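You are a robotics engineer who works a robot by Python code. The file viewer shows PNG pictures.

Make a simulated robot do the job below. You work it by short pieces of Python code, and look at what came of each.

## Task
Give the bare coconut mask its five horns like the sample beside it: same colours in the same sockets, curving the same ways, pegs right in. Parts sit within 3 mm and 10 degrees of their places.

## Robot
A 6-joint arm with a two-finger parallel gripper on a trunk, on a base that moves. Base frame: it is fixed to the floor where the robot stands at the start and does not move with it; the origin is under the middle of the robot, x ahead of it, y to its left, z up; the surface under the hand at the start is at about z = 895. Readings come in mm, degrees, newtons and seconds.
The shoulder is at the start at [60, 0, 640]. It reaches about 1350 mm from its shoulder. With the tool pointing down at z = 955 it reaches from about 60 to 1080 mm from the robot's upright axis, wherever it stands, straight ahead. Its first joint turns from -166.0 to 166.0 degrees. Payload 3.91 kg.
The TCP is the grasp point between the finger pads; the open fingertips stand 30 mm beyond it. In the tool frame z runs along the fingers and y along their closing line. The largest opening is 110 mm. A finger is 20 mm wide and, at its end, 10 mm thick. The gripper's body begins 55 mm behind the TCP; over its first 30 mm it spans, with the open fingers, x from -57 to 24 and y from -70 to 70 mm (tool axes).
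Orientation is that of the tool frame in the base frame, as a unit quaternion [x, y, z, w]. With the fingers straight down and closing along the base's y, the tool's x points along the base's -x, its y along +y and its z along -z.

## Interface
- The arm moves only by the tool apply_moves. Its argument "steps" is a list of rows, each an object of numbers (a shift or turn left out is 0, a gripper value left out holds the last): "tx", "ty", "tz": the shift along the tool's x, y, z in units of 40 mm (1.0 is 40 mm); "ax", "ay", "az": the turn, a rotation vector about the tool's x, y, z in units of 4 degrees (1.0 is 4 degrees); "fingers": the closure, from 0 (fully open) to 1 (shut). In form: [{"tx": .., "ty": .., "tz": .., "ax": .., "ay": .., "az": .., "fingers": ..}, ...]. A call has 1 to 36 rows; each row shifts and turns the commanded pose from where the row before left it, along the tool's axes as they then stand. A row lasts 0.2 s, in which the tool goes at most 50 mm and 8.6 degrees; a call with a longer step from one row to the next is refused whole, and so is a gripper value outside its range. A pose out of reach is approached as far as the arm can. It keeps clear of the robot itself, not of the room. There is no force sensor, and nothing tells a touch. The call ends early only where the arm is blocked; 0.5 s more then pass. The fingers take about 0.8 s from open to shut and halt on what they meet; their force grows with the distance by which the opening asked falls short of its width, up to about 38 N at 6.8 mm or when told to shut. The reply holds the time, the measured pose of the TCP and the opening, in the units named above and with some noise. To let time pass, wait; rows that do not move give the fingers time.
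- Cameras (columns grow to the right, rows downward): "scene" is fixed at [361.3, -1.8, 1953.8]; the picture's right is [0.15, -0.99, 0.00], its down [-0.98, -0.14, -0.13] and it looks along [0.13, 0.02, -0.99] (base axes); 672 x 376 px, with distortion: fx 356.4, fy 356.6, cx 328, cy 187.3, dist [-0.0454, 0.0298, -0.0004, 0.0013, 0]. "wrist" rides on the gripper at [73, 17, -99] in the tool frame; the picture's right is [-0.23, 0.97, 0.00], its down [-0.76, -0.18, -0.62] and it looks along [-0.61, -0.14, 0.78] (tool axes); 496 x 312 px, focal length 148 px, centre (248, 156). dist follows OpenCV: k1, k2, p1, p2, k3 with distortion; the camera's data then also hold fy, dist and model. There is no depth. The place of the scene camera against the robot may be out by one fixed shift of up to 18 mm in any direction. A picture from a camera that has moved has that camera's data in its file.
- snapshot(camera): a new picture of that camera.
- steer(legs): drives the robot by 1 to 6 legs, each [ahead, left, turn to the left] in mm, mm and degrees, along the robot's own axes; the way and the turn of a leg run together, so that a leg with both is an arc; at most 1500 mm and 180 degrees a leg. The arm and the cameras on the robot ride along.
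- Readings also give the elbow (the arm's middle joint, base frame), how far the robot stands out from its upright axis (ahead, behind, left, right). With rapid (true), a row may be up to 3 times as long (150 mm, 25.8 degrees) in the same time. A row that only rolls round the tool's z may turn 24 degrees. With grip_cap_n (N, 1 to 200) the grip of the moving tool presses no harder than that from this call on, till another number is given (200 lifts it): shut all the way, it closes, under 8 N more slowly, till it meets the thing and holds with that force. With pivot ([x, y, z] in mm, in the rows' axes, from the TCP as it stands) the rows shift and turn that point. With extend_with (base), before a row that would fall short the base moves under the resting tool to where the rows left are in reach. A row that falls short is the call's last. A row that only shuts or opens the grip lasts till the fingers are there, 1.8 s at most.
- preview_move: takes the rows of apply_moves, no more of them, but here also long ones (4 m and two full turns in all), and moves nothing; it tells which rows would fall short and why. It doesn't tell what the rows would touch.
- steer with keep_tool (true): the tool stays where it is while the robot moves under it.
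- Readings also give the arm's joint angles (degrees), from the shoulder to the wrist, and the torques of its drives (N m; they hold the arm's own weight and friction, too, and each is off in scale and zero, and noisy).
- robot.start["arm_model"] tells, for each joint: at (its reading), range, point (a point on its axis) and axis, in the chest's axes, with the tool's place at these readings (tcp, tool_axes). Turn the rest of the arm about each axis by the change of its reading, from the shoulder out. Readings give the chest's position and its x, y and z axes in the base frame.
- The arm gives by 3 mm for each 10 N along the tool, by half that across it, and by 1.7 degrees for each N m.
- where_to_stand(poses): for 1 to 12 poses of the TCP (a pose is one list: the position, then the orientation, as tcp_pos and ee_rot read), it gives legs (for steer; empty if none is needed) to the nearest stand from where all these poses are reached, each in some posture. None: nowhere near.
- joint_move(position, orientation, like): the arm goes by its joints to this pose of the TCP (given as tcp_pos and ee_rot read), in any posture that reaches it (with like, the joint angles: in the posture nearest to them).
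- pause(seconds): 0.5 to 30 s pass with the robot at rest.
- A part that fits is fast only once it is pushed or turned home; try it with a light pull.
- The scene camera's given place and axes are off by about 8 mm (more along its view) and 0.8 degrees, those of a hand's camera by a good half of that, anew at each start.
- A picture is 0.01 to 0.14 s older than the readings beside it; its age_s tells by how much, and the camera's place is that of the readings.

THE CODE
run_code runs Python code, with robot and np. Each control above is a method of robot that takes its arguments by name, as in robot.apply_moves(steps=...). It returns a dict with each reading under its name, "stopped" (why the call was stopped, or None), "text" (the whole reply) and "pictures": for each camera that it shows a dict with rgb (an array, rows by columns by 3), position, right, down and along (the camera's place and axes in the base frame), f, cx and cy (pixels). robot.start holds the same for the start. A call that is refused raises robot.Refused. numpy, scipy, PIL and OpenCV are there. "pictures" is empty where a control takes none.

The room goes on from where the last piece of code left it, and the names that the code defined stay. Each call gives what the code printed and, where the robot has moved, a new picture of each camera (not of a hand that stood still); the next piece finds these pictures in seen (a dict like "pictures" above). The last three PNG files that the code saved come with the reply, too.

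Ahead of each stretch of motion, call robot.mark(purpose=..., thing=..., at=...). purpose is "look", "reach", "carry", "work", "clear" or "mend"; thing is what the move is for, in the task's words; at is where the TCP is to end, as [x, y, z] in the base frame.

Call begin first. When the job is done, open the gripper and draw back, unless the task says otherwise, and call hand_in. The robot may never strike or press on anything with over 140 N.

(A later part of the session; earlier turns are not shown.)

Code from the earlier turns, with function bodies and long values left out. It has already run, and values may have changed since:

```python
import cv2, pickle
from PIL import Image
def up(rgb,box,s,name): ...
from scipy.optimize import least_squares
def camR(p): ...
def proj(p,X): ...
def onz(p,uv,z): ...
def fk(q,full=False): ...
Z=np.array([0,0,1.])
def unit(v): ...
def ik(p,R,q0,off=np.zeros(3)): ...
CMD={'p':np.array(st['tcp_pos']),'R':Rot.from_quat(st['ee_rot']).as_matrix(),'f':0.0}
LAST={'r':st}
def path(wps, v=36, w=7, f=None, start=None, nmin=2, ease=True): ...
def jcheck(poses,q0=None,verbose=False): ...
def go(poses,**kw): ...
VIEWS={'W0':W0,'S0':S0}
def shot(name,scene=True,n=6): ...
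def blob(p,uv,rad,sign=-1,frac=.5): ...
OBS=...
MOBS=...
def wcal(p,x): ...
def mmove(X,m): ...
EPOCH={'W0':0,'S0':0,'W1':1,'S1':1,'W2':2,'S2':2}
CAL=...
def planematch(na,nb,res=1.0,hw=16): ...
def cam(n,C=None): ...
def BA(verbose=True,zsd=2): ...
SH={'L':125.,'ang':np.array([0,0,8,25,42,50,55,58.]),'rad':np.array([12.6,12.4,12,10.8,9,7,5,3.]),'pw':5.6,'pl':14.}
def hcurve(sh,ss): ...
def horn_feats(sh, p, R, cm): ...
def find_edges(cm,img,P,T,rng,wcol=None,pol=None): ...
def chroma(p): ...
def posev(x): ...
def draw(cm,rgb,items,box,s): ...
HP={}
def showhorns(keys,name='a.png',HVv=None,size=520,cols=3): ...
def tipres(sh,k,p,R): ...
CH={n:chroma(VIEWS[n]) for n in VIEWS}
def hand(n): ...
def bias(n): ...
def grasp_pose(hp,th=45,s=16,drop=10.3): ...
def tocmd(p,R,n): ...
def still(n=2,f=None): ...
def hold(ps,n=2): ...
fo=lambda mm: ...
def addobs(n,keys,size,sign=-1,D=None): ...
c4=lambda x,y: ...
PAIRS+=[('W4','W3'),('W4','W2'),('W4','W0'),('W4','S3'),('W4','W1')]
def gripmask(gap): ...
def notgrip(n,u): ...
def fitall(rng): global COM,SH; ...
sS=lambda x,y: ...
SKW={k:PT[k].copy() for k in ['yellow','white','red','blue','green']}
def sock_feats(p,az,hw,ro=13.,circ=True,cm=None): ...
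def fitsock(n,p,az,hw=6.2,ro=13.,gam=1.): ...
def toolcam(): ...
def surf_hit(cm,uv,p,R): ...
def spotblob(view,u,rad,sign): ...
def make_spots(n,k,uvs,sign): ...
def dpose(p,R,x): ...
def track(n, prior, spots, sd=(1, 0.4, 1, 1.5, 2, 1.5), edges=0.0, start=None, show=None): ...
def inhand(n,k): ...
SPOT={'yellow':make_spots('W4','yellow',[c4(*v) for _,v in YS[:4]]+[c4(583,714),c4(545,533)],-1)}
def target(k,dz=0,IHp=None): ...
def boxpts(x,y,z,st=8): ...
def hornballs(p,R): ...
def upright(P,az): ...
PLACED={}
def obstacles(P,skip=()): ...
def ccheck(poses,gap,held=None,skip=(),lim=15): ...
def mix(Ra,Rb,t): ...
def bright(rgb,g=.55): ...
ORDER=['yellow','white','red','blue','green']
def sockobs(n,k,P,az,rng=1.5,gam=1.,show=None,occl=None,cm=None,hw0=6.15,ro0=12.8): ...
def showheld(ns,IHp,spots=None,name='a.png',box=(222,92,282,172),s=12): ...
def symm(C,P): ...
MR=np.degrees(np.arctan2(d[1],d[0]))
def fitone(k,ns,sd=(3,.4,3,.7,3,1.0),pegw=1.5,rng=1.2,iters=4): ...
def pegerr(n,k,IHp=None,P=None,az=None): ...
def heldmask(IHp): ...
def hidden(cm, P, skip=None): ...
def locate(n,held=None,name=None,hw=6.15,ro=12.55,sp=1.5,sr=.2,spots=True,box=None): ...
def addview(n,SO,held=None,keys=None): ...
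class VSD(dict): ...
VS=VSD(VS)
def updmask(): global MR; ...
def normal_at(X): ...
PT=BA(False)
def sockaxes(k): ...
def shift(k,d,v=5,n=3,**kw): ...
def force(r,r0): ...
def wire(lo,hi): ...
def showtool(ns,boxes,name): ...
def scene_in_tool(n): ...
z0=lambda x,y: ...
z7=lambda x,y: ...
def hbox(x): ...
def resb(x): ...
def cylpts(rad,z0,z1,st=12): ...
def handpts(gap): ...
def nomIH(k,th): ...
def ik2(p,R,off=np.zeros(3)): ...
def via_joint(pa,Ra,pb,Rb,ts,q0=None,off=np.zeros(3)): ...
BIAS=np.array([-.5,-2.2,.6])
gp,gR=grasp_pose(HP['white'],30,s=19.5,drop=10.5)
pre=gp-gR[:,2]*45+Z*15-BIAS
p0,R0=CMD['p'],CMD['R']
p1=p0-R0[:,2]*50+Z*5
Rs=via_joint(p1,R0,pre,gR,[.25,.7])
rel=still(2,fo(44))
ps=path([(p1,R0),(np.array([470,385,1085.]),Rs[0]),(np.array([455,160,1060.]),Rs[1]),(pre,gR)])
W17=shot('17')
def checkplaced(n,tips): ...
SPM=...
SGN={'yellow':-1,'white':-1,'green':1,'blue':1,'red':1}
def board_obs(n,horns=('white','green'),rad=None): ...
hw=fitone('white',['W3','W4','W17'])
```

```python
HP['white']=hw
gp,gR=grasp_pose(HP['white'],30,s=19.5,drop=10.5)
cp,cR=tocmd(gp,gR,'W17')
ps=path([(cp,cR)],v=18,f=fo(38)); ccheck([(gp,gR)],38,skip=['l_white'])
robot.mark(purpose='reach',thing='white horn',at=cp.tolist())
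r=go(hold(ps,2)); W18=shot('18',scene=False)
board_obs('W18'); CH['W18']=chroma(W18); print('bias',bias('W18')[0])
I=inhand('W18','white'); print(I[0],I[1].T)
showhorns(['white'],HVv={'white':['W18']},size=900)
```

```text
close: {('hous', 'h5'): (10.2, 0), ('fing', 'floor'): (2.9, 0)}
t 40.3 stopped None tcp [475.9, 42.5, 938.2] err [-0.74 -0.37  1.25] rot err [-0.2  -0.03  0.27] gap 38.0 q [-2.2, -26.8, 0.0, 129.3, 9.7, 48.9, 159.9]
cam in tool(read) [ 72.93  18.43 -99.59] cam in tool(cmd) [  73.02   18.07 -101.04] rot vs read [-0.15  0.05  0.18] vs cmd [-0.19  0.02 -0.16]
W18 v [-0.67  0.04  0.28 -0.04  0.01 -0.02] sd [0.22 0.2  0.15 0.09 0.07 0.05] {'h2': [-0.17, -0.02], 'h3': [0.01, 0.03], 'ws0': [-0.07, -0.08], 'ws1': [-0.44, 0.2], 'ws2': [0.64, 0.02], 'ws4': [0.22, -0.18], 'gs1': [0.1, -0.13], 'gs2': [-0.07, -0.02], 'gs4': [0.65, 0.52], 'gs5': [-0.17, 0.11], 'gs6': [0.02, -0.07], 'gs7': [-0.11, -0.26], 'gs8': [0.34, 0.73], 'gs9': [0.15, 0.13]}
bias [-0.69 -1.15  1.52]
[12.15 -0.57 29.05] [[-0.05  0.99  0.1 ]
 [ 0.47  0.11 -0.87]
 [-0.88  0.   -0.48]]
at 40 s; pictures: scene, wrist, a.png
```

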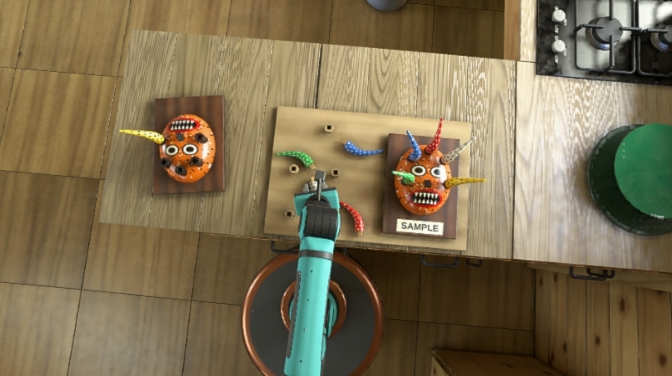

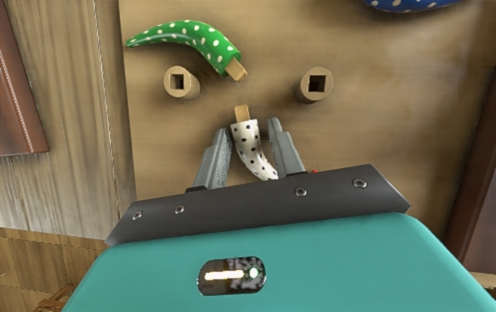

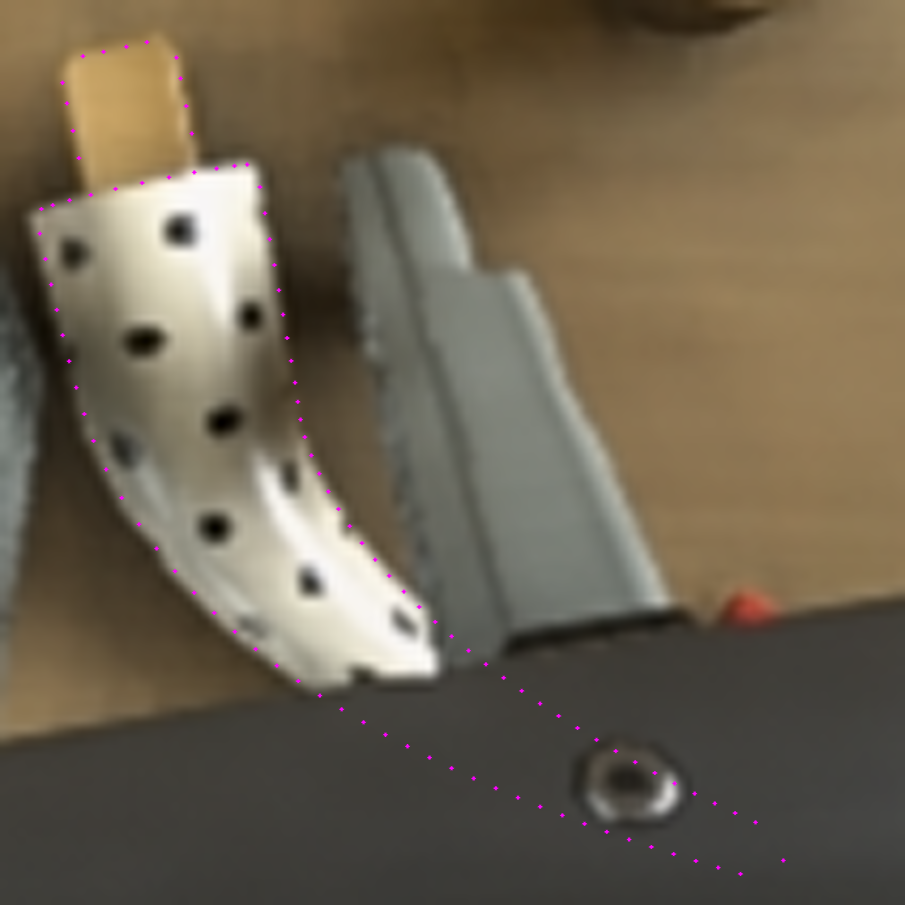

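```python
robot.mark(purpose='reach',thing='white horn',at=CMD['p'].tolist())
r=go(still(1,1.0)); W19=shot('19',scene=False)
PAIRS+=[('W17','W3'),('W17','W2'),('W17','S3'),('W18','W17'),('W18','W2'),('W18','W4')]
PL=[m for m in (planematch(*p) for p in PAIRS) if len(m[1])>2]
PT=BA(False); updmask()
HP['white']=fitone('white',['W3','W4','W17','W18'])
def spots_from_model(n,k,ids):
    cm=cam(n); p,R=posev(HP[k]); S=make_spots(n,k,proj(cm,SPM[ids]@R.T+p),SGN[k]); print('spots vs model',(S[0]-SPM[ids]).round(1).tolist()); return S
SPOT['white']=spots_from_model('W18','white',[0,1,2,3,5])
IH0=inhand('W18','white'); p,R,x=track('W19',IH0,SPOT['white'],start=[.5,0,0,0,0,0],sd=(1,.25,1,1,2,1.)); IH=(p,R); print(p,R.T)
showheld(['W19'],IH,SPOT['white'][0])
PLACED['yellow']=upright(SKW['yellow'],MR)
tp,tR=target('white',14.2+22); tp=tp-np.array([-1,-2.8,.4])
p0,R0=CMD['p'],CMD['R']; p1=p0+Z*40-R0[:,2]*5
Rs=via_joint(p1,R0,tp,tR,[.12,.45,.85])
ps=path([(p1,R0),(np.array([470,80,1050.]),Rs[0]),(np.array([455,235,1105.]),Rs[1]),(np.array([462,420,1085.]),Rs[2]),(tp,tR)],w=7.8); print(len(ps),tp); jcheck(ps,verbose=True); ccheck(ps,23,IH,skip=['l_white'],lim=20)
```

```text
t 40.9 stopped None tcp [475.6, 42.4, 938.2] err [-1.04 -0.47  1.25] rot err [-0.2   0.12  0.15] gap 23.4 q [-2.1, -26.8, 0.0, 129.3, 9.8, 48.9, 159.8]
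cam in tool(read) [ 72.86  18.35 -99.57] cam in tool(cmd) [  72.86   18.14 -101.02] rot vs read [-0.12  0.14  0.05] vs cmd [-0.17 -0.03 -0.15]
{'w': array([-0.55,  0.45, -0.09, -0.38,  0.25,  0.15]), 's': array([  3.98,  -2.69, -21.06,  -0.44,   0.23,   0.17]), 'm': array([[-28.46, -93.6 ,  -1.19],
       [-28.49, -93.53,  -1.3 ],
       [ -3.56, -11.37,  -0.37]]), 'zt': np.float64(894.6432375851105), 'v': {'W0': array([ 0.16, -0.6 ,  0.23, -0.08, -0.03, -0.03]), 'W1': array([-0.25,  0.22, -0.76,  0.  , -0.13,  0.07]), 'W17': array([-0.2 ,  0.32, -0.49, -0.02,  0.1 ,  0.07]), 'W18': array([-0.39, -0.07,  0.21, -0.04,  0.01,  0.01]), 'W2': array([-0.68,  1.74,  0.03,  0.06, -0.02, -0.07]), 'W3': array([ 1.1 , -1.01,  0.86, -0.03,  0.01,  0.  ]), 'W4': array([ 0.33, -0.28, -0.32,  0.02,  0.  , -0.02]), 'W6': array([ 0.74,  0.39,  0.3 , -0.02,  0.  ,  0.01]), 'W7': array([-0.96, -0.58, -0.33,  0.06, -0.04,  0.02])}} 227.16162974432737 
sd [0.5  0.53 0.82 0.05 0.05 0.09 2.39 1.92 2.82 0.11 0.13 0.09 0.78]
101.29166840516967 {'yellow': array([546.91, 488.29, 977.11]), 'white': array([485.44, 462.65, 976.26]), 'red': array([470.48, 415.85, 975.96]), 'blue': array([502.28, 378.43, 976.28]), 'green': array([568.84, 378.3 , 977.13])}
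white change [-0.05  0.03 -0.22 -0.13 -0.02 -0.05] sd [0.06 0.08 0.05 0.14 0.11 0.32] 68.90456203901644 325
spots vs model [[-0.4, 0.1, 0.2], [0.2, -0.0, 0.1], [0.2, -0.1, 0.0], [0.1, 0.0, -0.1], [0.1, 0.1, 0.2]]
W19 change [ 1.14  0.08  0.66 -0.68 -0.94 -0.45] sd [0.22 0.24 0.13 0.76 0.25 0.96] spot res [-0.04  0.17 -0.29  0.12  0.5  -0.12 -0.01 -0.06  0.23 -0.02]
[11.7   0.18 28.83] [[-0.07  0.99  0.1 ]
 [ 0.49  0.12 -0.87]
 [-0.87 -0.01 -0.49]]
qa [ -2. -28.   0. 125.   9.  54. 161.] qb [-41. -14.   0. 118.  49.  25. -58.]
31 [ 477.55  448.22 1036.41]
[[ -2. -27.   0. 128.  10.  51. 160.]
 [ -2. -28.   0. 124.  10.  55. 160.]
 [ -3. -28.   0. 122.  10.  57. 154.]
 [ -4. -28.   0. 120.  12.  58. 147.]
 [ -5. -28.   0. 120.  13.  58. 140.]
 [ -6. -29.   0. 119.  14.  58. 132.]
 [ -7. -29.   0. 118.  15.  58. 125.]
 [ -8. -29.   0. 118.  16.  58. 118.]
 [-10. -29.   0. 117.  17.  58. 112.]
 [-12. -28.   0. 117.  18.  58. 106.]
 [-14. -28.   0. 116.  18.  57. 100.]
 [-16. -28.   0. 116.  18.  56.  95.]
 [-19. -28.   0. 115.  18.  54.  89.]
 [-22. -28.   0. 115.  18.  53.  84.]
 [-24. -27.   0. 115.  18.  51.  78.]
 [-26. -27.   0. 115.  18.  49.  71.]
 [-28. -26.   0. 115.  19.  47.  65.]
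 [-30. -25.   0. 115.  19.  45.  59.]
 [-32. -24.   0. 115.  20.  43.  52.]
 [-34. -23.   0. 115.  20.  41.  45.]
 [-36. -23.   0. 115.  21.  39.  38.]
 [-37. -22.   0. 115.  22.  38.  30.]
 [-38. -21.   0. 115.  23.  36.  23.]
 [-40. -20.   0. 114.  24.  34.  14.]
 [-40. -19.   0. 114.  26.  33.   6.]
 [-41. -18.   0. 115.  28.  32.  -3.]
 [-41. -17.   0. 115.  31.  30. -13.]
 [-42. -17.   0. 116.  34.  29. -24.]
 [-42. -16.   0. 117.  39.  27. -37.]
 [-41. -15.   0. 118.  45.  26. -50.]
 [-41. -14.   0. 118.  49.  25. -58.]]
jmin [-42. -29.   0. 114.  10.  25. -58.] jmax [ -2. -14.   0. 128.  49.  58. 160.] maxstep [ 3.  1.  0.  3.  6.  4. 14.] ok True
close: {('fing', 'floor'): (18.0, 0), ('horn', 'floor'): (17.4, 0), ('horn', 'h5'): (10.7, 0)}
at 41 s; pictures: scene, wrist, a.png
```

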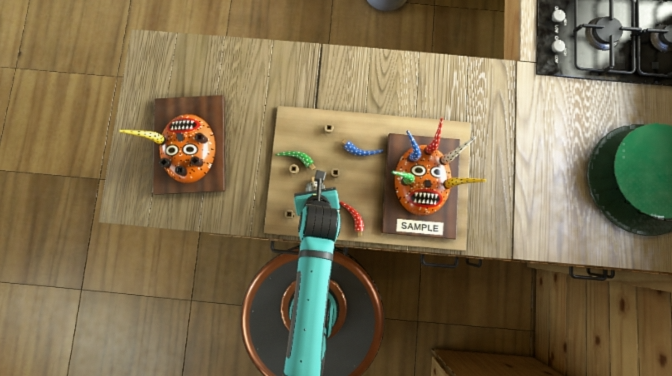

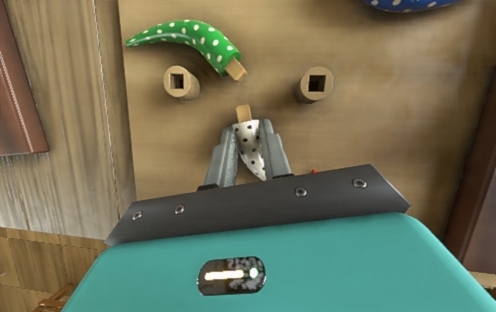

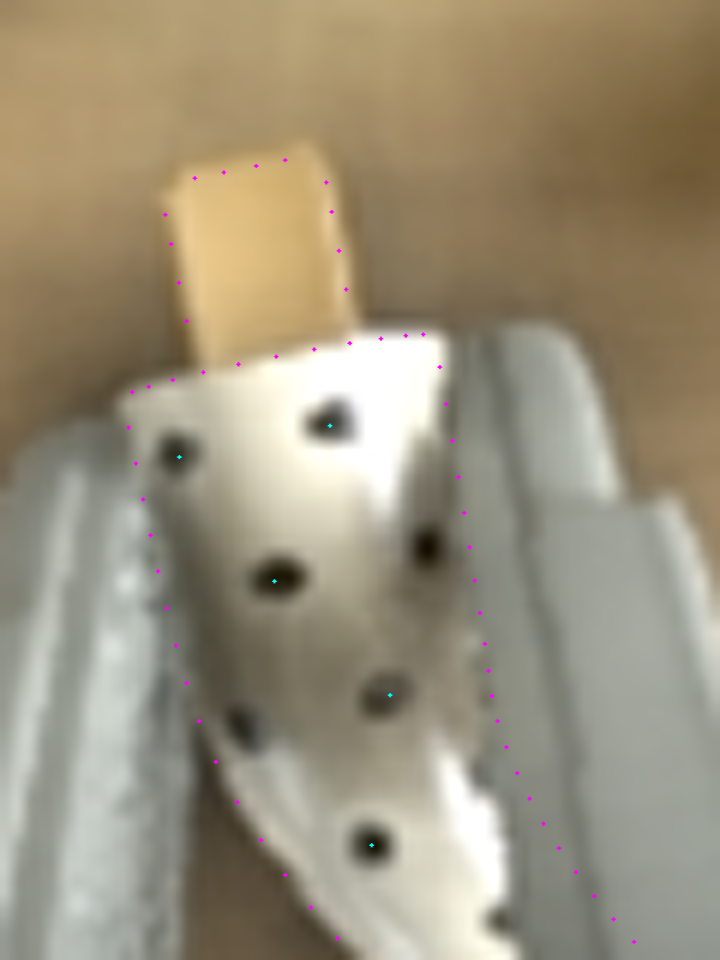

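```python
def spotblob(view,u,rad,sign):
    s=6; n=17; x0=int(u[0]-8); y0=int(u[1]-8); rgb=view['rgb'][y0:y0+n,x0:x0+n].astype(np.float32)
    g=rgb[...,:2].mean(2) if sign<0 else rgb.min(2)
    G=cv2.resize(g,None,fx=s,fy=s,interpolation=cv2.INTER_CUBIC); ker=cv2.getStructuringElement(cv2.MORPH_ELLIPSE,(41,41))
    if sign<0: bg=cv2.morphologyEx(G,cv2.MORPH_CLOSE,ker); bg=cv2.GaussianBlur(bg,(0,0),4); D=1-G/(bg+1)
    else: bg=cv2.morphologyEx(G,cv2.MORPH_OPEN,ker); bg=cv2.GaussianBlur(bg,(0,0),4); D=(G-bg)/(bg+60)
    yy,xx=np.mgrid[:G.shape[0],:G.shape[1]]; U=x0+(xx+.5)/s; V=y0+(yy+.5)/s; d=np.hypot(U-u[0],V-u[1])
    i=np.argmax(np.where(d<2,D,-9)); pk=D.ravel()[i]; m=((D>pk*.5)&(d<4)).astype(np.uint8); lab=cv2.connectedComponents(m)[1]; m=lab==lab.ravel()[i]
    w=np.minimum((D-pk*.5),pk*.25)*m; return np.array([(U*w).sum(),(V*w).sum()])/w.sum()
SPOT['white']=spots_from_model('W18','white',[0,1,2,3,5,6])
p,R,x=track('W19',IH0,SPOT['white'],start=[.5,0,0,0,0,0],sd=(1,.25,1,1,2,1.)); IH=(p,R); print(p,R.T)
tp,tR=target('white',14.2+22); tp=tp-np.array([-1,-2.8,.4])
ps=path([(p1,R0),(np.array([470,80,1050.]),Rs[0]),(np.array([455,235,1105.]),Rs[1]),(np.array([462,420,1085.]),Rs[2]),(tp,tR)],w=7.8)
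robot.mark(purpose='carry',thing='white horn',at=tp.tolist())
r=go(hold(ps,3)); W20=shot('20',n=10)
SO=locate('W20',IH,'a.png',box=(60,0,420,190)); track('W20',IH,SPOT['white'],sd=(1,.25,1,1,2,1.)); pegerr('W20','white'); print(bias('W20')[0])
showheld(['W19','W20'],IH,SPOT['white'][0],name='b.png')
```

```text
spots vs model [[-0.4, 0.1, 0.2], [0.4, 0.0, 0.1], [0.1, -0.1, 0.0], [0.2, 0.0, -0.1], [0.1, 0.1, 0.1], [-0.4, 0.4, 0.0]]
W19 change [ 1.18  0.08  0.65 -0.68 -0.97 -0.38] sd [0.19 0.24 0.12 0.75 0.23 0.91] spot res [-0.03  0.16 -0.18  0.1   0.3  -0.16 -0.   -0.06  0.27 -0.04 -0.02  0.01]
[11.71  0.21 28.84] [[-0.07  0.99  0.09]
 [ 0.49  0.11 -0.87]
 [-0.87 -0.01 -0.49]]
t 48.8 stopped None tcp [476.8, 447.5, 1037.1] err [-0.74 -0.71  0.68] rot err [-0.07 -0.33 -0.07] gap 23.3 q [-41.1, -14.4, 0.0, 118.3, 48.3, 24.8, -57.4]
cam in tool(read) [ 73.28  19.07 -99.03] cam in tool(cmd) [  73.41   19.46 -100.02] rot vs read [0.08 0.06 0.04] vs cmd [ 0.29 -0.04 -0.22]
W20 v [-1.63  1.94 -0.53  0.06 -0.16  0.34] sd [0.21 0.22 0.19 0.08 0.08 0.07] {np.str_('white'): (46, 0.3), np.str_('blue'): (45, 0.35), np.str_('green'): (47, 0.37), np.str_('red'): (46, 0.35)} {'sp7': [-0.13, 0.1], 'sp8': [0.01, -0.1], 'sp9': [0.38, 0.06], 'sp10': [0.47, -0.15], 'sp11': [0.76, 0.13]}
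W20 change [-0.03  0.06 -0.1  -0.59  0.3  -0.  ] sd [0.17 0.23 0.13 0.73 0.26 0.98] spot res [-0.55  0.01 -1.25  0.15  0.26 -0.08 -0.02 -0.06  0.03 -0.03 -0.02  0.16]
peg tip vs hole (c,n,up) [ 0.52 -0.7  23.22] shoulder [ 0.51 -0.7  37.42] tilt about c,n,a [ 0.   -0.03 -0.24]
[-1.09 -1.91  1.62]
at 49 s; pictures: scene, wrist, a.png, b.png
```

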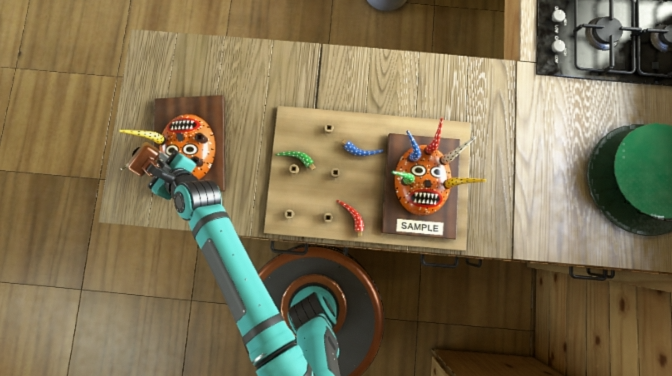

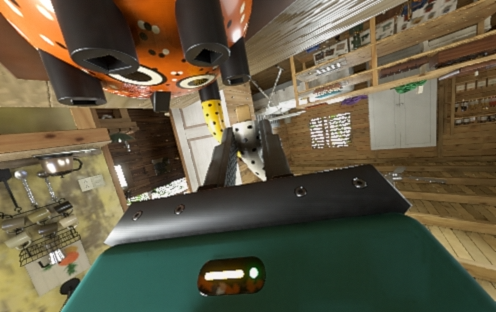

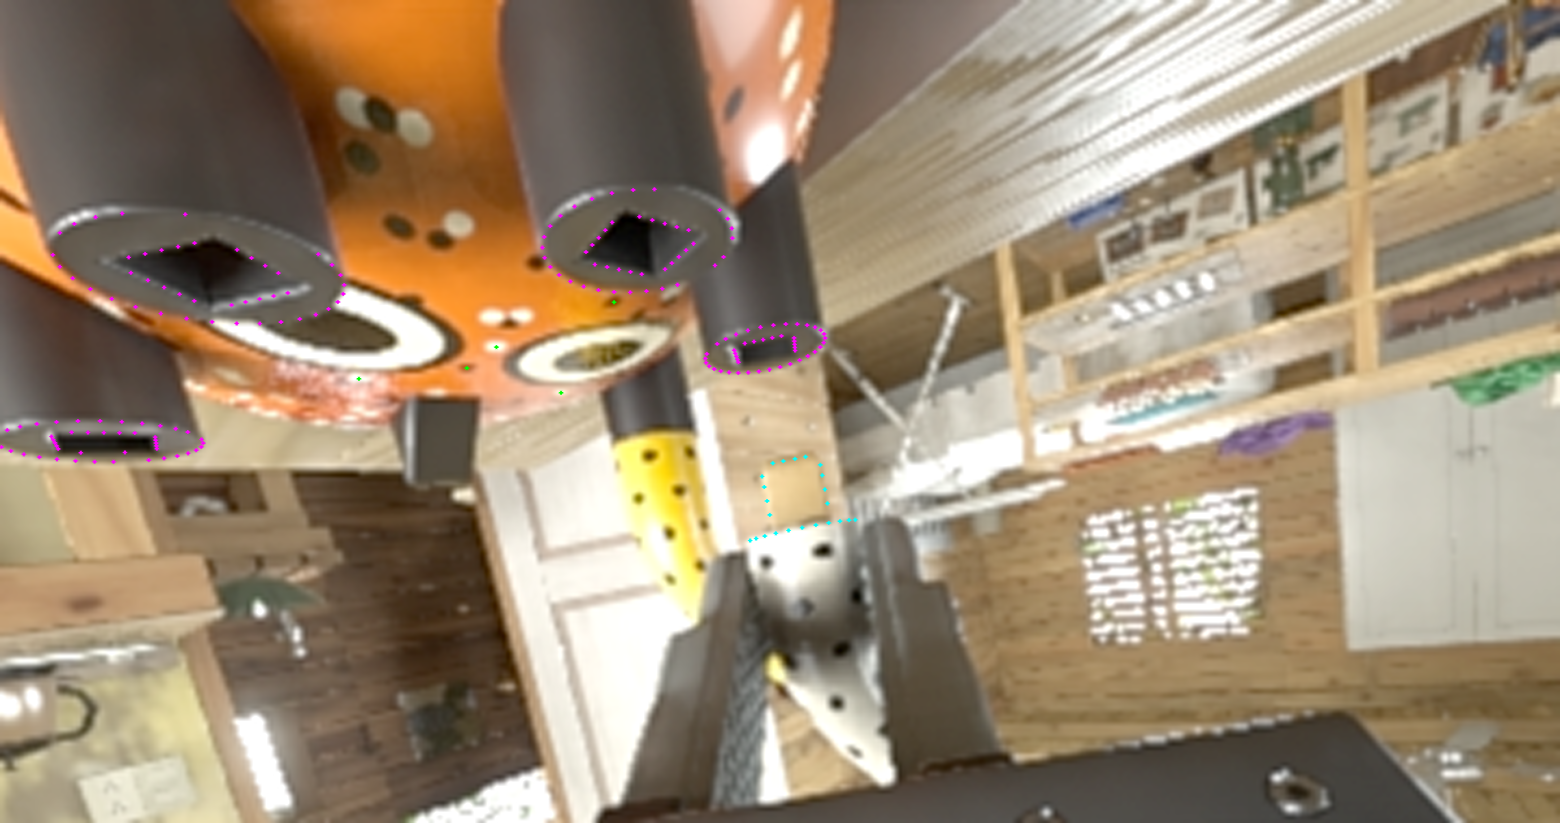

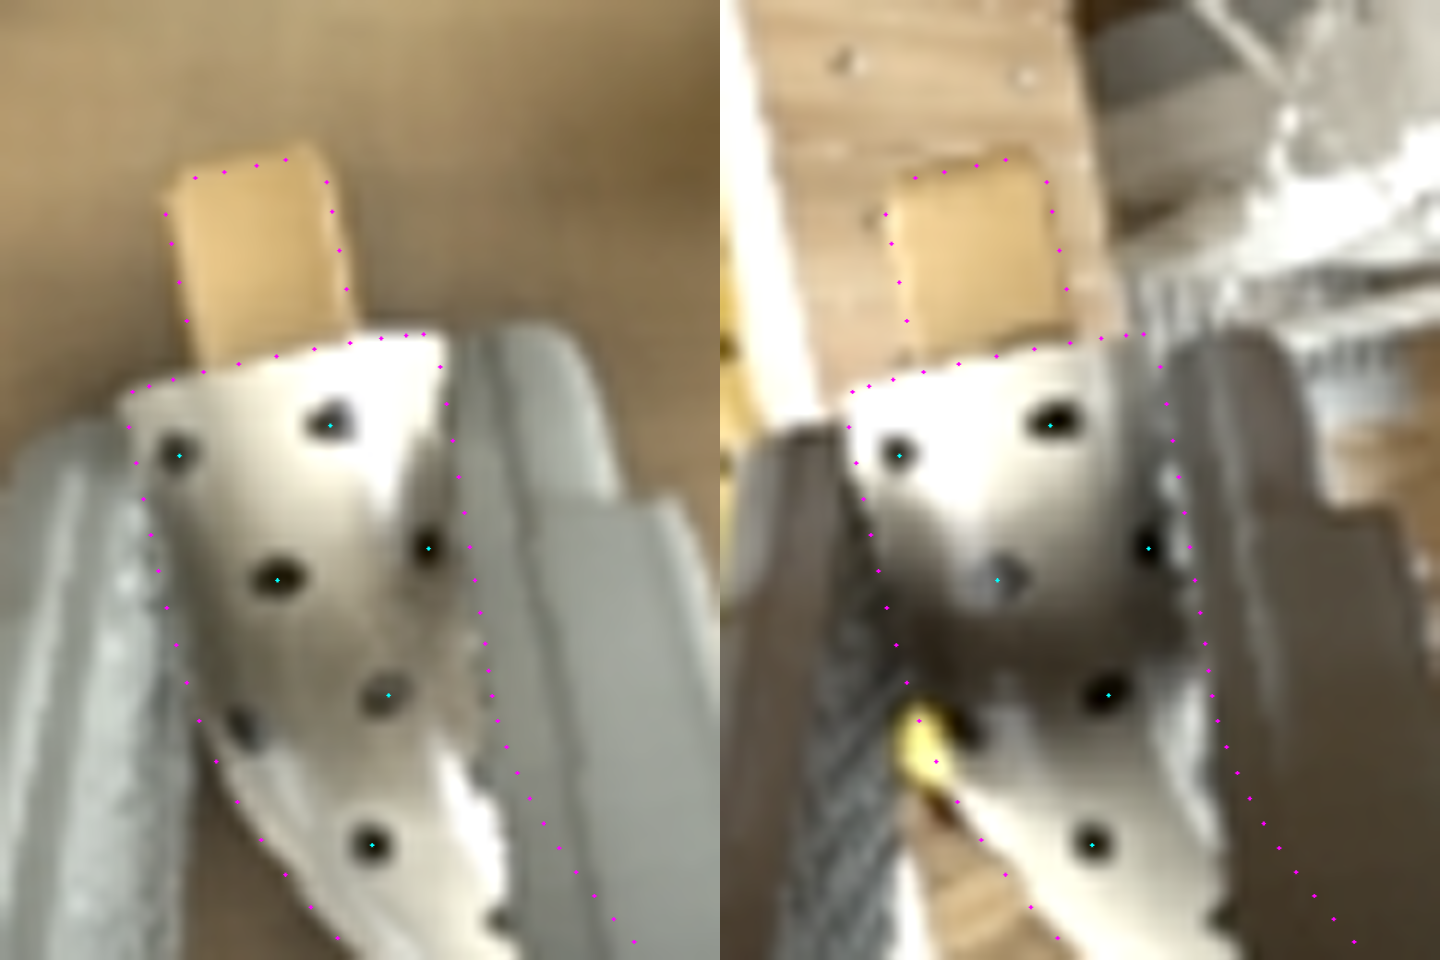

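```python
VS['W20']=(1.5,.25); VS['W7']=(1.,.15)
addview('W20',[s for s in SO if s[0] in('sp7','sp8','sp9')],IH)
PT=BA(False); updmask(); PLACED['yellow']=upright(SKW['yellow'],MR)
for k in ORDER: print(k,[(n,(proj(cam(n),mmove(PT[k],CAL['m'][EPOCH[n]]) if n in EPOCH else PT[k])[0]-u).round(2).tolist()) for n,u in MOBS[k] if n[0]=='W'])
HP['white']=fitone('white',['W3','W4','W17','W18']); SPOT['white']=spots_from_model('W18','white',[0,1,2,3,5,6]); IH0=inhand('W18','white')
p,R,x=track('W19',IH0,SPOT['white'],start=[.5,0,0,0,0,0],sd=(1,.25,1,1,2,1.),edges=1.); IH=(p,R); print(p,R.T)
pegerr('W20','white')
def tube(cm,P,r=12.5,h=25):
    d=unit(np.cross(Z,cm['position']-P)); return np.array([P+s*d*r-Z*z for s in(-1,1) for z in np.arange(0,h,2.5)])
cm=cam('W20'); P,T,K,Pl,e=horn_feats(SH,*PLACED['yellow'],cm)
it=[(proj(cm,np.r_[P[K=='sil'],tube(cm,SKW['yellow']),tube(cm,SKW['white']),sock_feats(SKW['white'],MR+45,6.15,12.5)[0]]),(255,0,255))]
Image.fromarray(draw(cm,bright(W20['rgb'],.7),it,(185,55,270,140),16)).save('a.png')
```

```text
W20 white shift [0.09 0.47] size [ 5.75 12.46] 45
W20 red shift [-0.13 -0.09] size [ 5.88 12.29] 46
W20 blue shift [-0.61 -0.26] size [ 5.82 12.77] 49
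W20 green shift [0.53 0.1 ] size [ 5.91 12.53] 48
{'w': array([-0.48,  0.57, -0.04, -0.37,  0.25,  0.16]), 's': array([  3.91,  -2.7 , -20.81,  -0.44,   0.23,   0.16]), 'm': array([[-28.43, -93.68,  -1.18],
       [-28.51, -93.58,  -1.3 ],
       [ -3.58, -11.36,  -0.35]]), 'zt': np.float64(894.4935355862015), 'v': {'W0': array([ 0.13, -0.71,  0.16, -0.07, -0.03, -0.04]), 'W1': array([-0.27,  0.11, -0.78,  0.01, -0.13,  0.07]), 'W17': array([-0.22,  0.32, -0.45, -0.02,  0.11,  0.07]), 'W18': array([-0.4 , -0.09,  0.26, -0.04,  0.02,  0.01]), 'W2': array([-0.68,  1.65,  0.04,  0.07, -0.01, -0.07]), 'W20': array([-1.52,  1.68, -0.12,  0.18, -0.21,  0.22]), 'W3': array([ 1.12, -0.99,  0.89, -0.03,  0.01, -0.  ]), 'W4': array([ 0.37, -0.29, -0.3 ,  0.02,  0.01, -0.02]), 'W6': array([ 0.8 ,  0.14,  0.18, -0.03,  0.  ,  0.01]), 'W7': array([-0.88, -0.83, -0.4 ,  0.07, -0.04,  0.03])}} 231.86763992315525 
sd [0.49 0.51 0.75 0.05 0.05 0.09 2.39 1.93 2.73 0.11 0.13 0.09 0.76]
101.29158309276627 {'yellow': array([546.83, 488.4 , 977.03]), 'white': array([485.39, 462.81, 976.08]), 'red': array([470.43, 415.99, 975.79]), 'blue': array([502.24, 378.54, 976.08]), 'green': array([568.76, 378.46, 977.06])}
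yellow [('W6', [0.04, -0.08]), ('W7', [-0.06, -0.2])]
white [('W6', [-0.01, 0.08]), ('W1', [0.0, -0.03]), ('W3', [0.12, 0.1]), ('W7', [0.06, 0.24]), ('W20', [-0.04, -0.05])]
red [('W1', [0.39, -0.11]), ('W2', [-0.2, -0.2]), ('W3', [-0.29, -0.37]), ('W7', [-0.01, -0.0]), ('W20', [0.02, -0.01])]
blue [('W6', [-0.04, -0.16]), ('W1', [0.1, -0.14]), ('W2', [-0.12, -0.13]), ('W3', [-0.09, -0.03]), ('W7', [0.01, -0.09]), ('W20', [-0.04, 0.22])]
green [('W0', [0.11, -0.1]), ('W6', [0.15, 0.08]), ('W1', [-0.18, 0.02]), ('W3', [0.12, -0.16]), ('W7', [0.14, 0.06]), ('W20', [-0.09, -0.24])]
white change [ 0.02 -0.15  0.11  0.   -0.02 -0.01] sd [0.06 0.08 0.05 0.14 0.11 0.32] 68.97386661929919 325
spots vs model [[-0.4, 0.1, 0.2], [0.4, 0.0, 0.1], [0.1, -0.1, 0.1], [0.2, 0.0, -0.1], [0.1, 0.0, 0.1], [-0.4, 0.4, 0.0]]
W19 change [ 1.52  0.12  0.5   0.07 -1.37  0.27] sd [0.12 0.23 0.12 0.64 0.18 0.69] spot res [ 0.17  0.16 -0.08  0.05  0.33 -0.17 -0.06 -0.17  0.47 -0.18  0.12  0.01]
[11.69  0.58 28.93] [[-0.07  0.99  0.08]
 [ 0.48  0.1  -0.87]
 [-0.88 -0.02 -0.48]]
peg tip vs hole (c,n,up) [ 0.83 -0.84 22.88] shoulder [ 0.75 -1.06 37.08] tilt about c,n,a [ 0.88 -0.34  0.33]
at 49 s; pictures: a.png
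```

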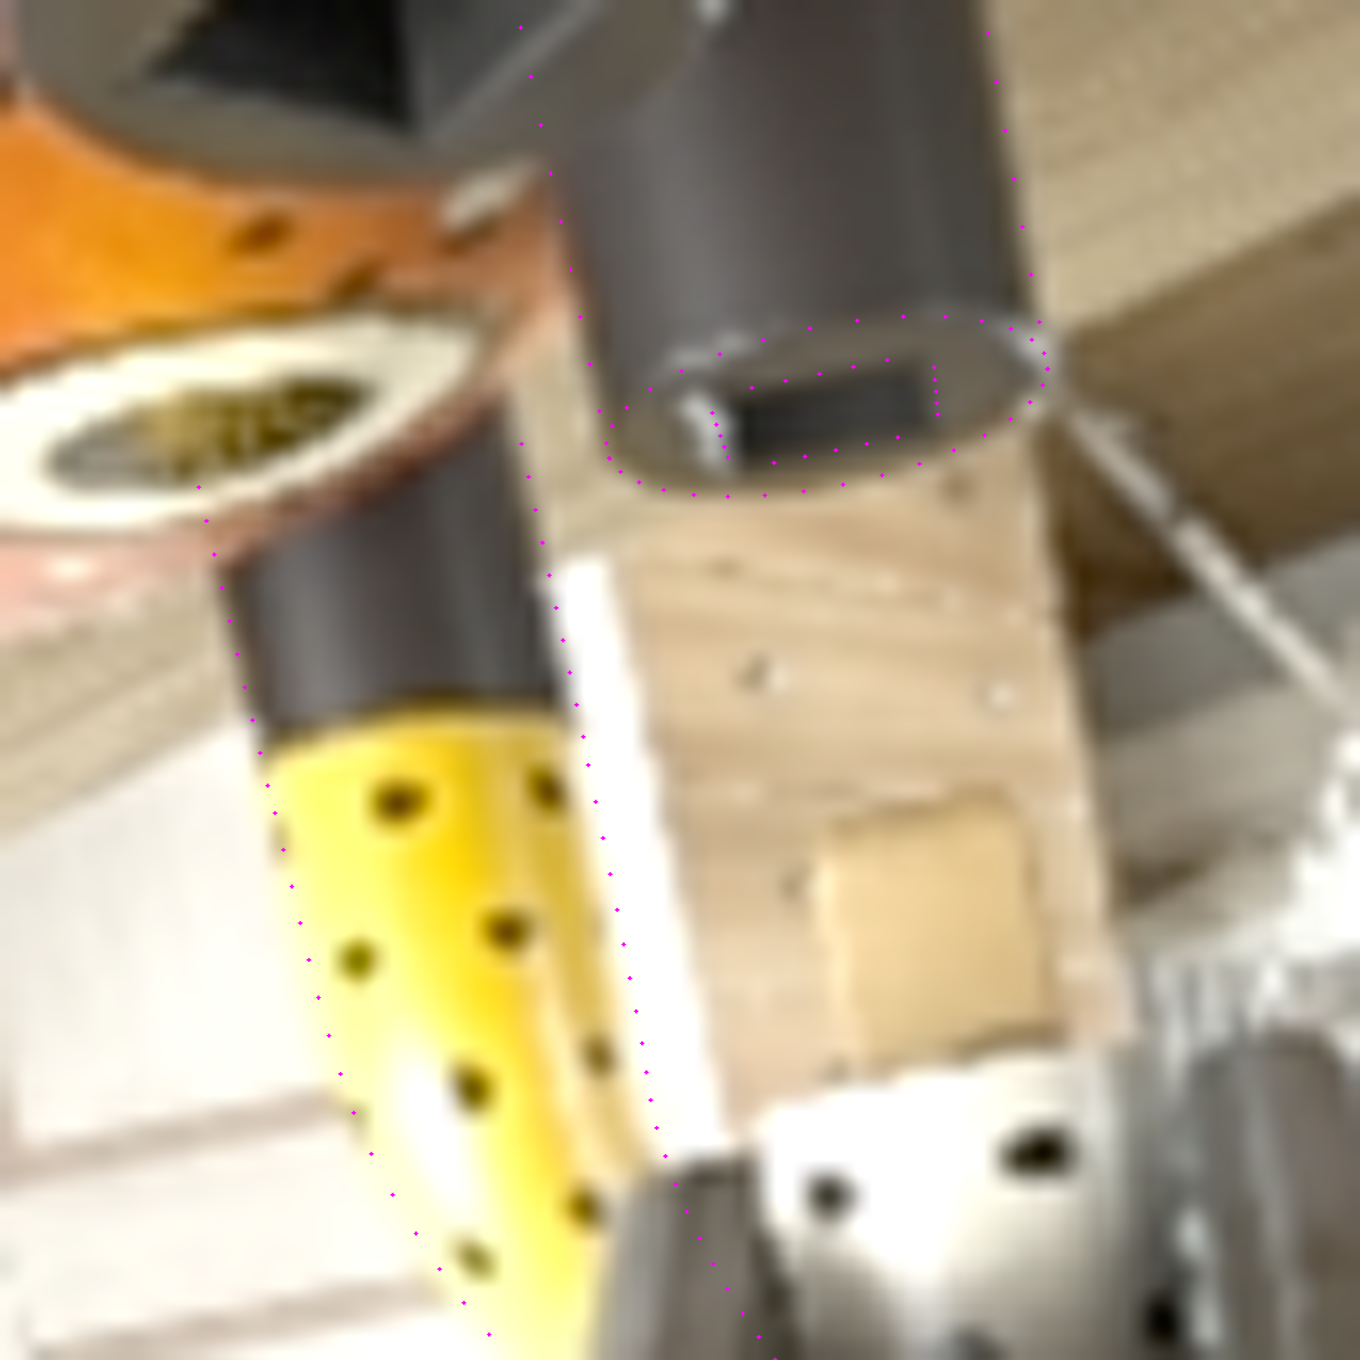

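```python
robot.mark(purpose='carry',thing='white horn',at=(CMD['p']-Z*21.5).tolist())
r=shift('white',[-.9,.3,-21.5],v=11,n=3); W21=shot('21',n=10,scene=False)
SO=locate('W21',IH,'a.png',box=(215,80,275,135),spots=False); pegerr('W21','white'); print(bias('W21')[0])
```

```text
t 49.9 stopped None tcp [476.8, 445.5, 1016.3] err [-1.33 -1.97  1.38] rot err [-0.07 -0.33 -0.07] gap 23.3 q [-40.9, -14.1, 0.0, 120.3, 52.5, 23.5, -62.0]
cam in tool(read) [ 73.36  17.37 -99.52] cam in tool(cmd) [  73.55   17.69 -102.07] rot vs read [ 0.14  0.05 -0.05] vs cmd [ 0.35 -0.04 -0.31]
W21 v [-0.94 -0.01  1.18 -0.16 -0.22  0.37] sd [0.26 0.23 0.27 0.1  0.11 0.07] {np.str_('white'): (23, 0.3), np.str_('blue'): (46, 0.38), np.str_('green'): (51, 0.25), np.str_('red'): (48, 0.32)} {}
peg tip vs hole (c,n,up) [-1.3  -0.58  1.81] shoulder [-1.4  -0.71 16.01] tilt about c,n,a [ 0.53 -0.39  0.28]
[ 0.04 -2.33  1.49]
at 50 s; pictures: scene, wrist, a.png
```

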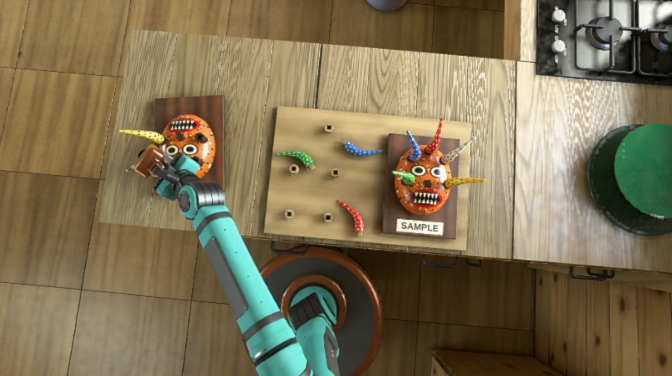

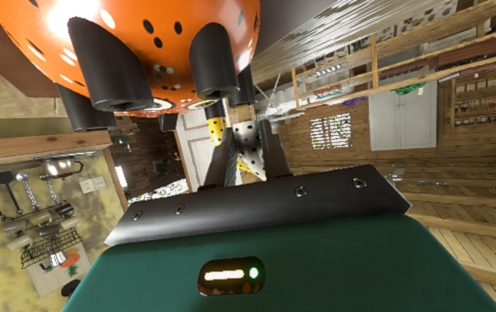

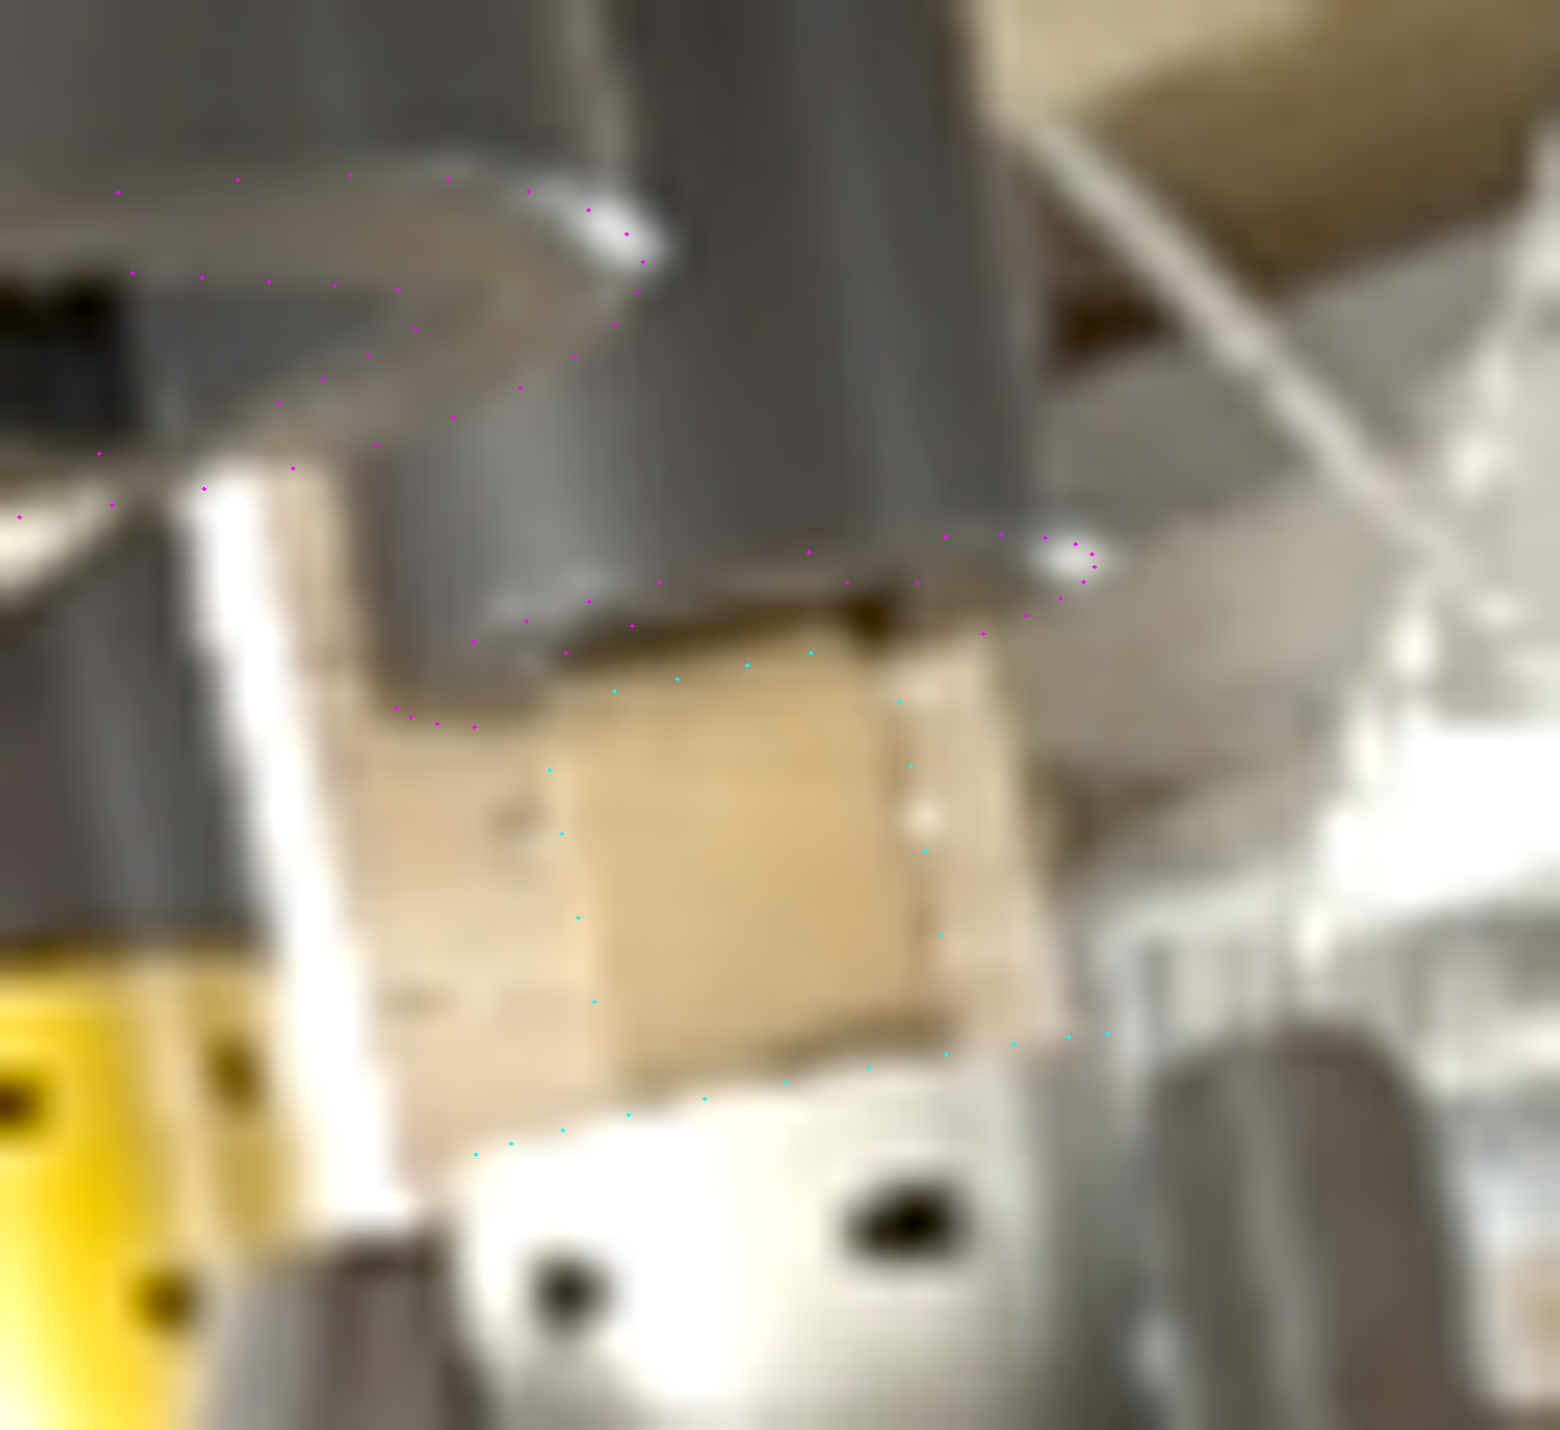

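```python
def seq(k,ds,n=2,A=None):
    A_=sockaxes(k) if A is None else A; p0=CMD['p'].copy(); R0=CMD['R']
    return go(hold([(p0+A_@np.array(d,float),R0,None) for d in ds],n))
robot.mark(purpose='work',thing='white horn',at=(CMD['p']-Z*7).tolist())
r=seq('white',[[1,0,-.7],[1,0,-3.5],[1,0,-7]],1); W22=shot('22',n=6,scene=False)
SO=locate('W22',IH,'a.png',box=(215,80,275,135),spots=False); pegerr('W22','white'); print(bias('W22')[0],'F',force(r,W21['read']))
```

```text
t 50.8 stopped None tcp [476.6, 445.9, 1014.7] err [-0.69 -2.12  6.78] rot err [ 0.62 -0.75 -0.29] gap 23.3 q [-40.9, -14.2, 0.0, 120.8, 54.7, 22.8, -64.2]
cam in tool(read) [  72.91   17.55 -100.63] cam in tool(cmd) [  69.69   17.67 -104.59] rot vs read [-0.06  0.19 -0.08] vs cmd [ 0.39 -0.7  -0.27]
W22 v [-0.62 -0.01  0.59 -0.01 -0.18  0.23] sd [0.27 0.24 0.33 0.11 0.12 0.07] {np.str_('white'): (16, 0.25), np.str_('blue'): (47, 0.19), np.str_('green'): (42, 0.25), np.str_('red'): (45, 0.34)} {}
peg tip vs hole (c,n,up) [0.   0.12 0.65] shoulder [-0.08  0.11 14.85] tilt about c,n,a [ 0.03 -0.33  0.28]
[-0.82 -3.    7.16] F [ 1.43  2.69 15.25]
at 51 s; pictures: scene, wrist, a.png
```

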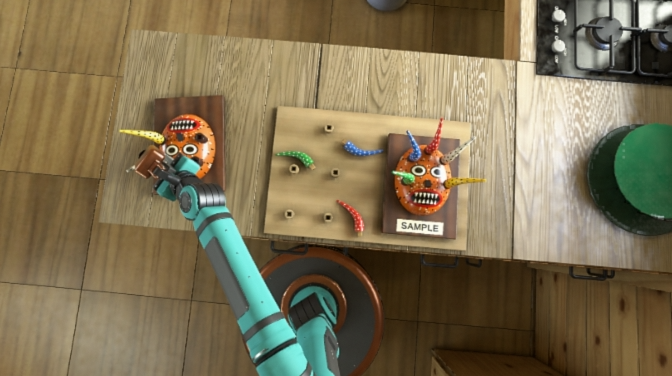

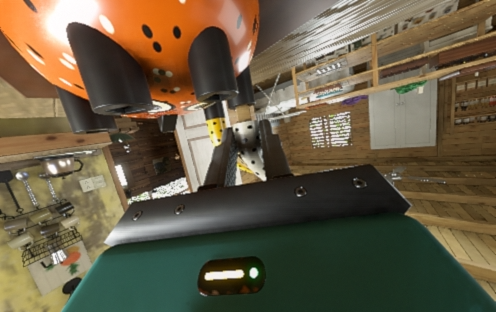

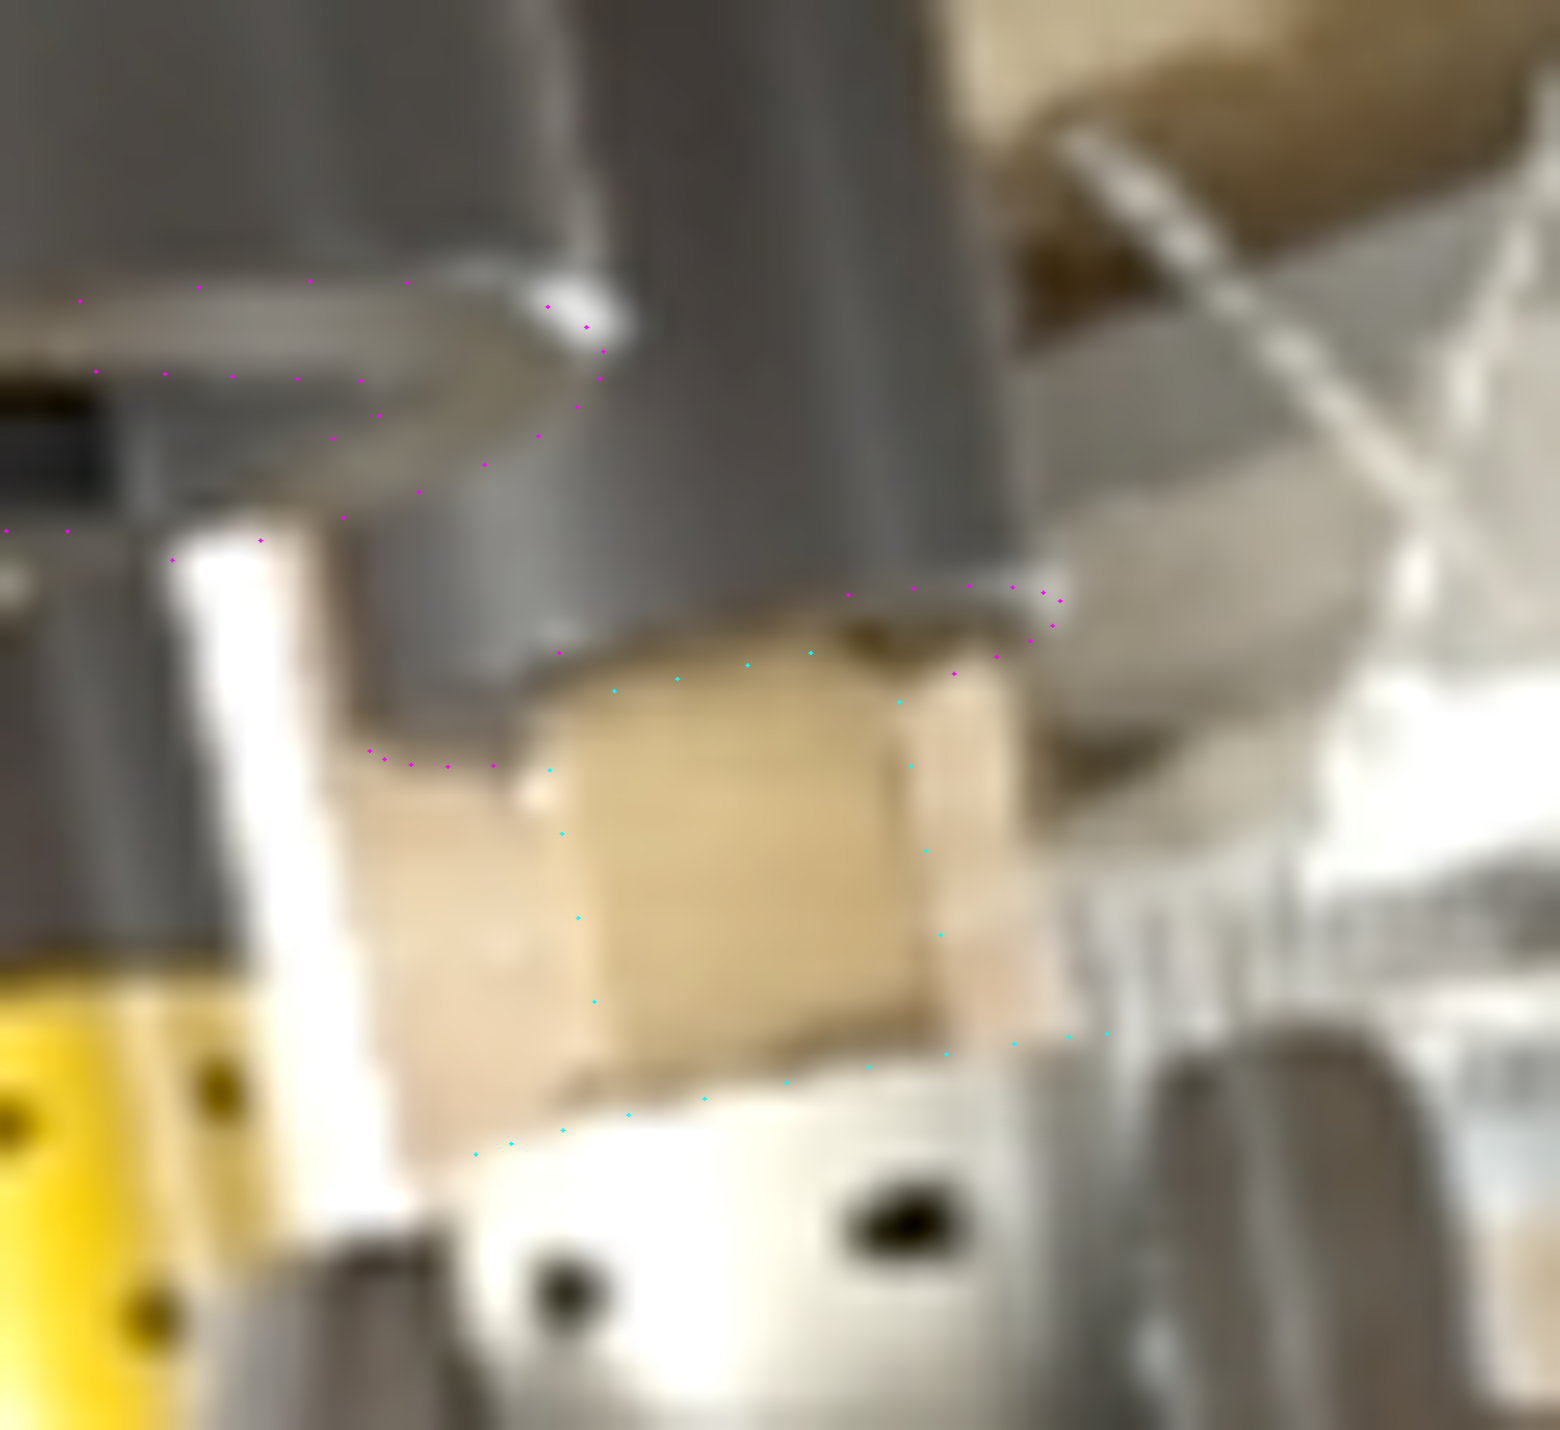

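```python
robot.mark(purpose='mend',thing='white horn',at=(CMD['p']+Z*3).tolist())
r=seq('white',[[0,0,5],[-.3,-.7,4.7],[-.5,-1.4,4.2],[-.5,-1.4,2.5]],2); W23=shot('23',n=6,scene=False)
SO=locate('W23',IH,'a.png',box=(215,80,275,135),spots=False); pegerr('W23','white'); print(bias('W23')[0],'F',force(r,W21['read']))
```

```text
t 52.1 stopped None tcp [477.4, 447.9, 1012.3] err [-1.09 -1.01  1.88] rot err [-0.18 -0.34 -0.17] gap 23.3 q [-41.1, -13.9, 0.0, 120.6, 53.3, 23.0, -62.9]
cam in tool(read) [ 73.71  18.25 -98.94] cam in tool(cmd) [  72.81   18.99 -100.98] rot vs read [-0.02 -0.07  0.01] vs cmd [ 0.31 -0.06 -0.24]
W23 v [-1.37  0.1  -0.31 -0.12 -0.1   0.32] sd [0.27 0.23 0.31 0.11 0.11 0.07] {np.str_('white'): (16, 0.19), np.str_('blue'): (46, 0.25), np.str_('green'): (45, 0.25), np.str_('red'): (42, 0.31)} {}
peg tip vs hole (c,n,up) [ 0.55 -1.64 -2.81] shoulder [ 0.45 -1.77 11.39] tilt about c,n,a [ 0.54 -0.4   0.4 ]
[-1.22 -1.88  1.37] F [0.83 1.23 0.12]
at 52 s; pictures: scene, wrist, a.png
```

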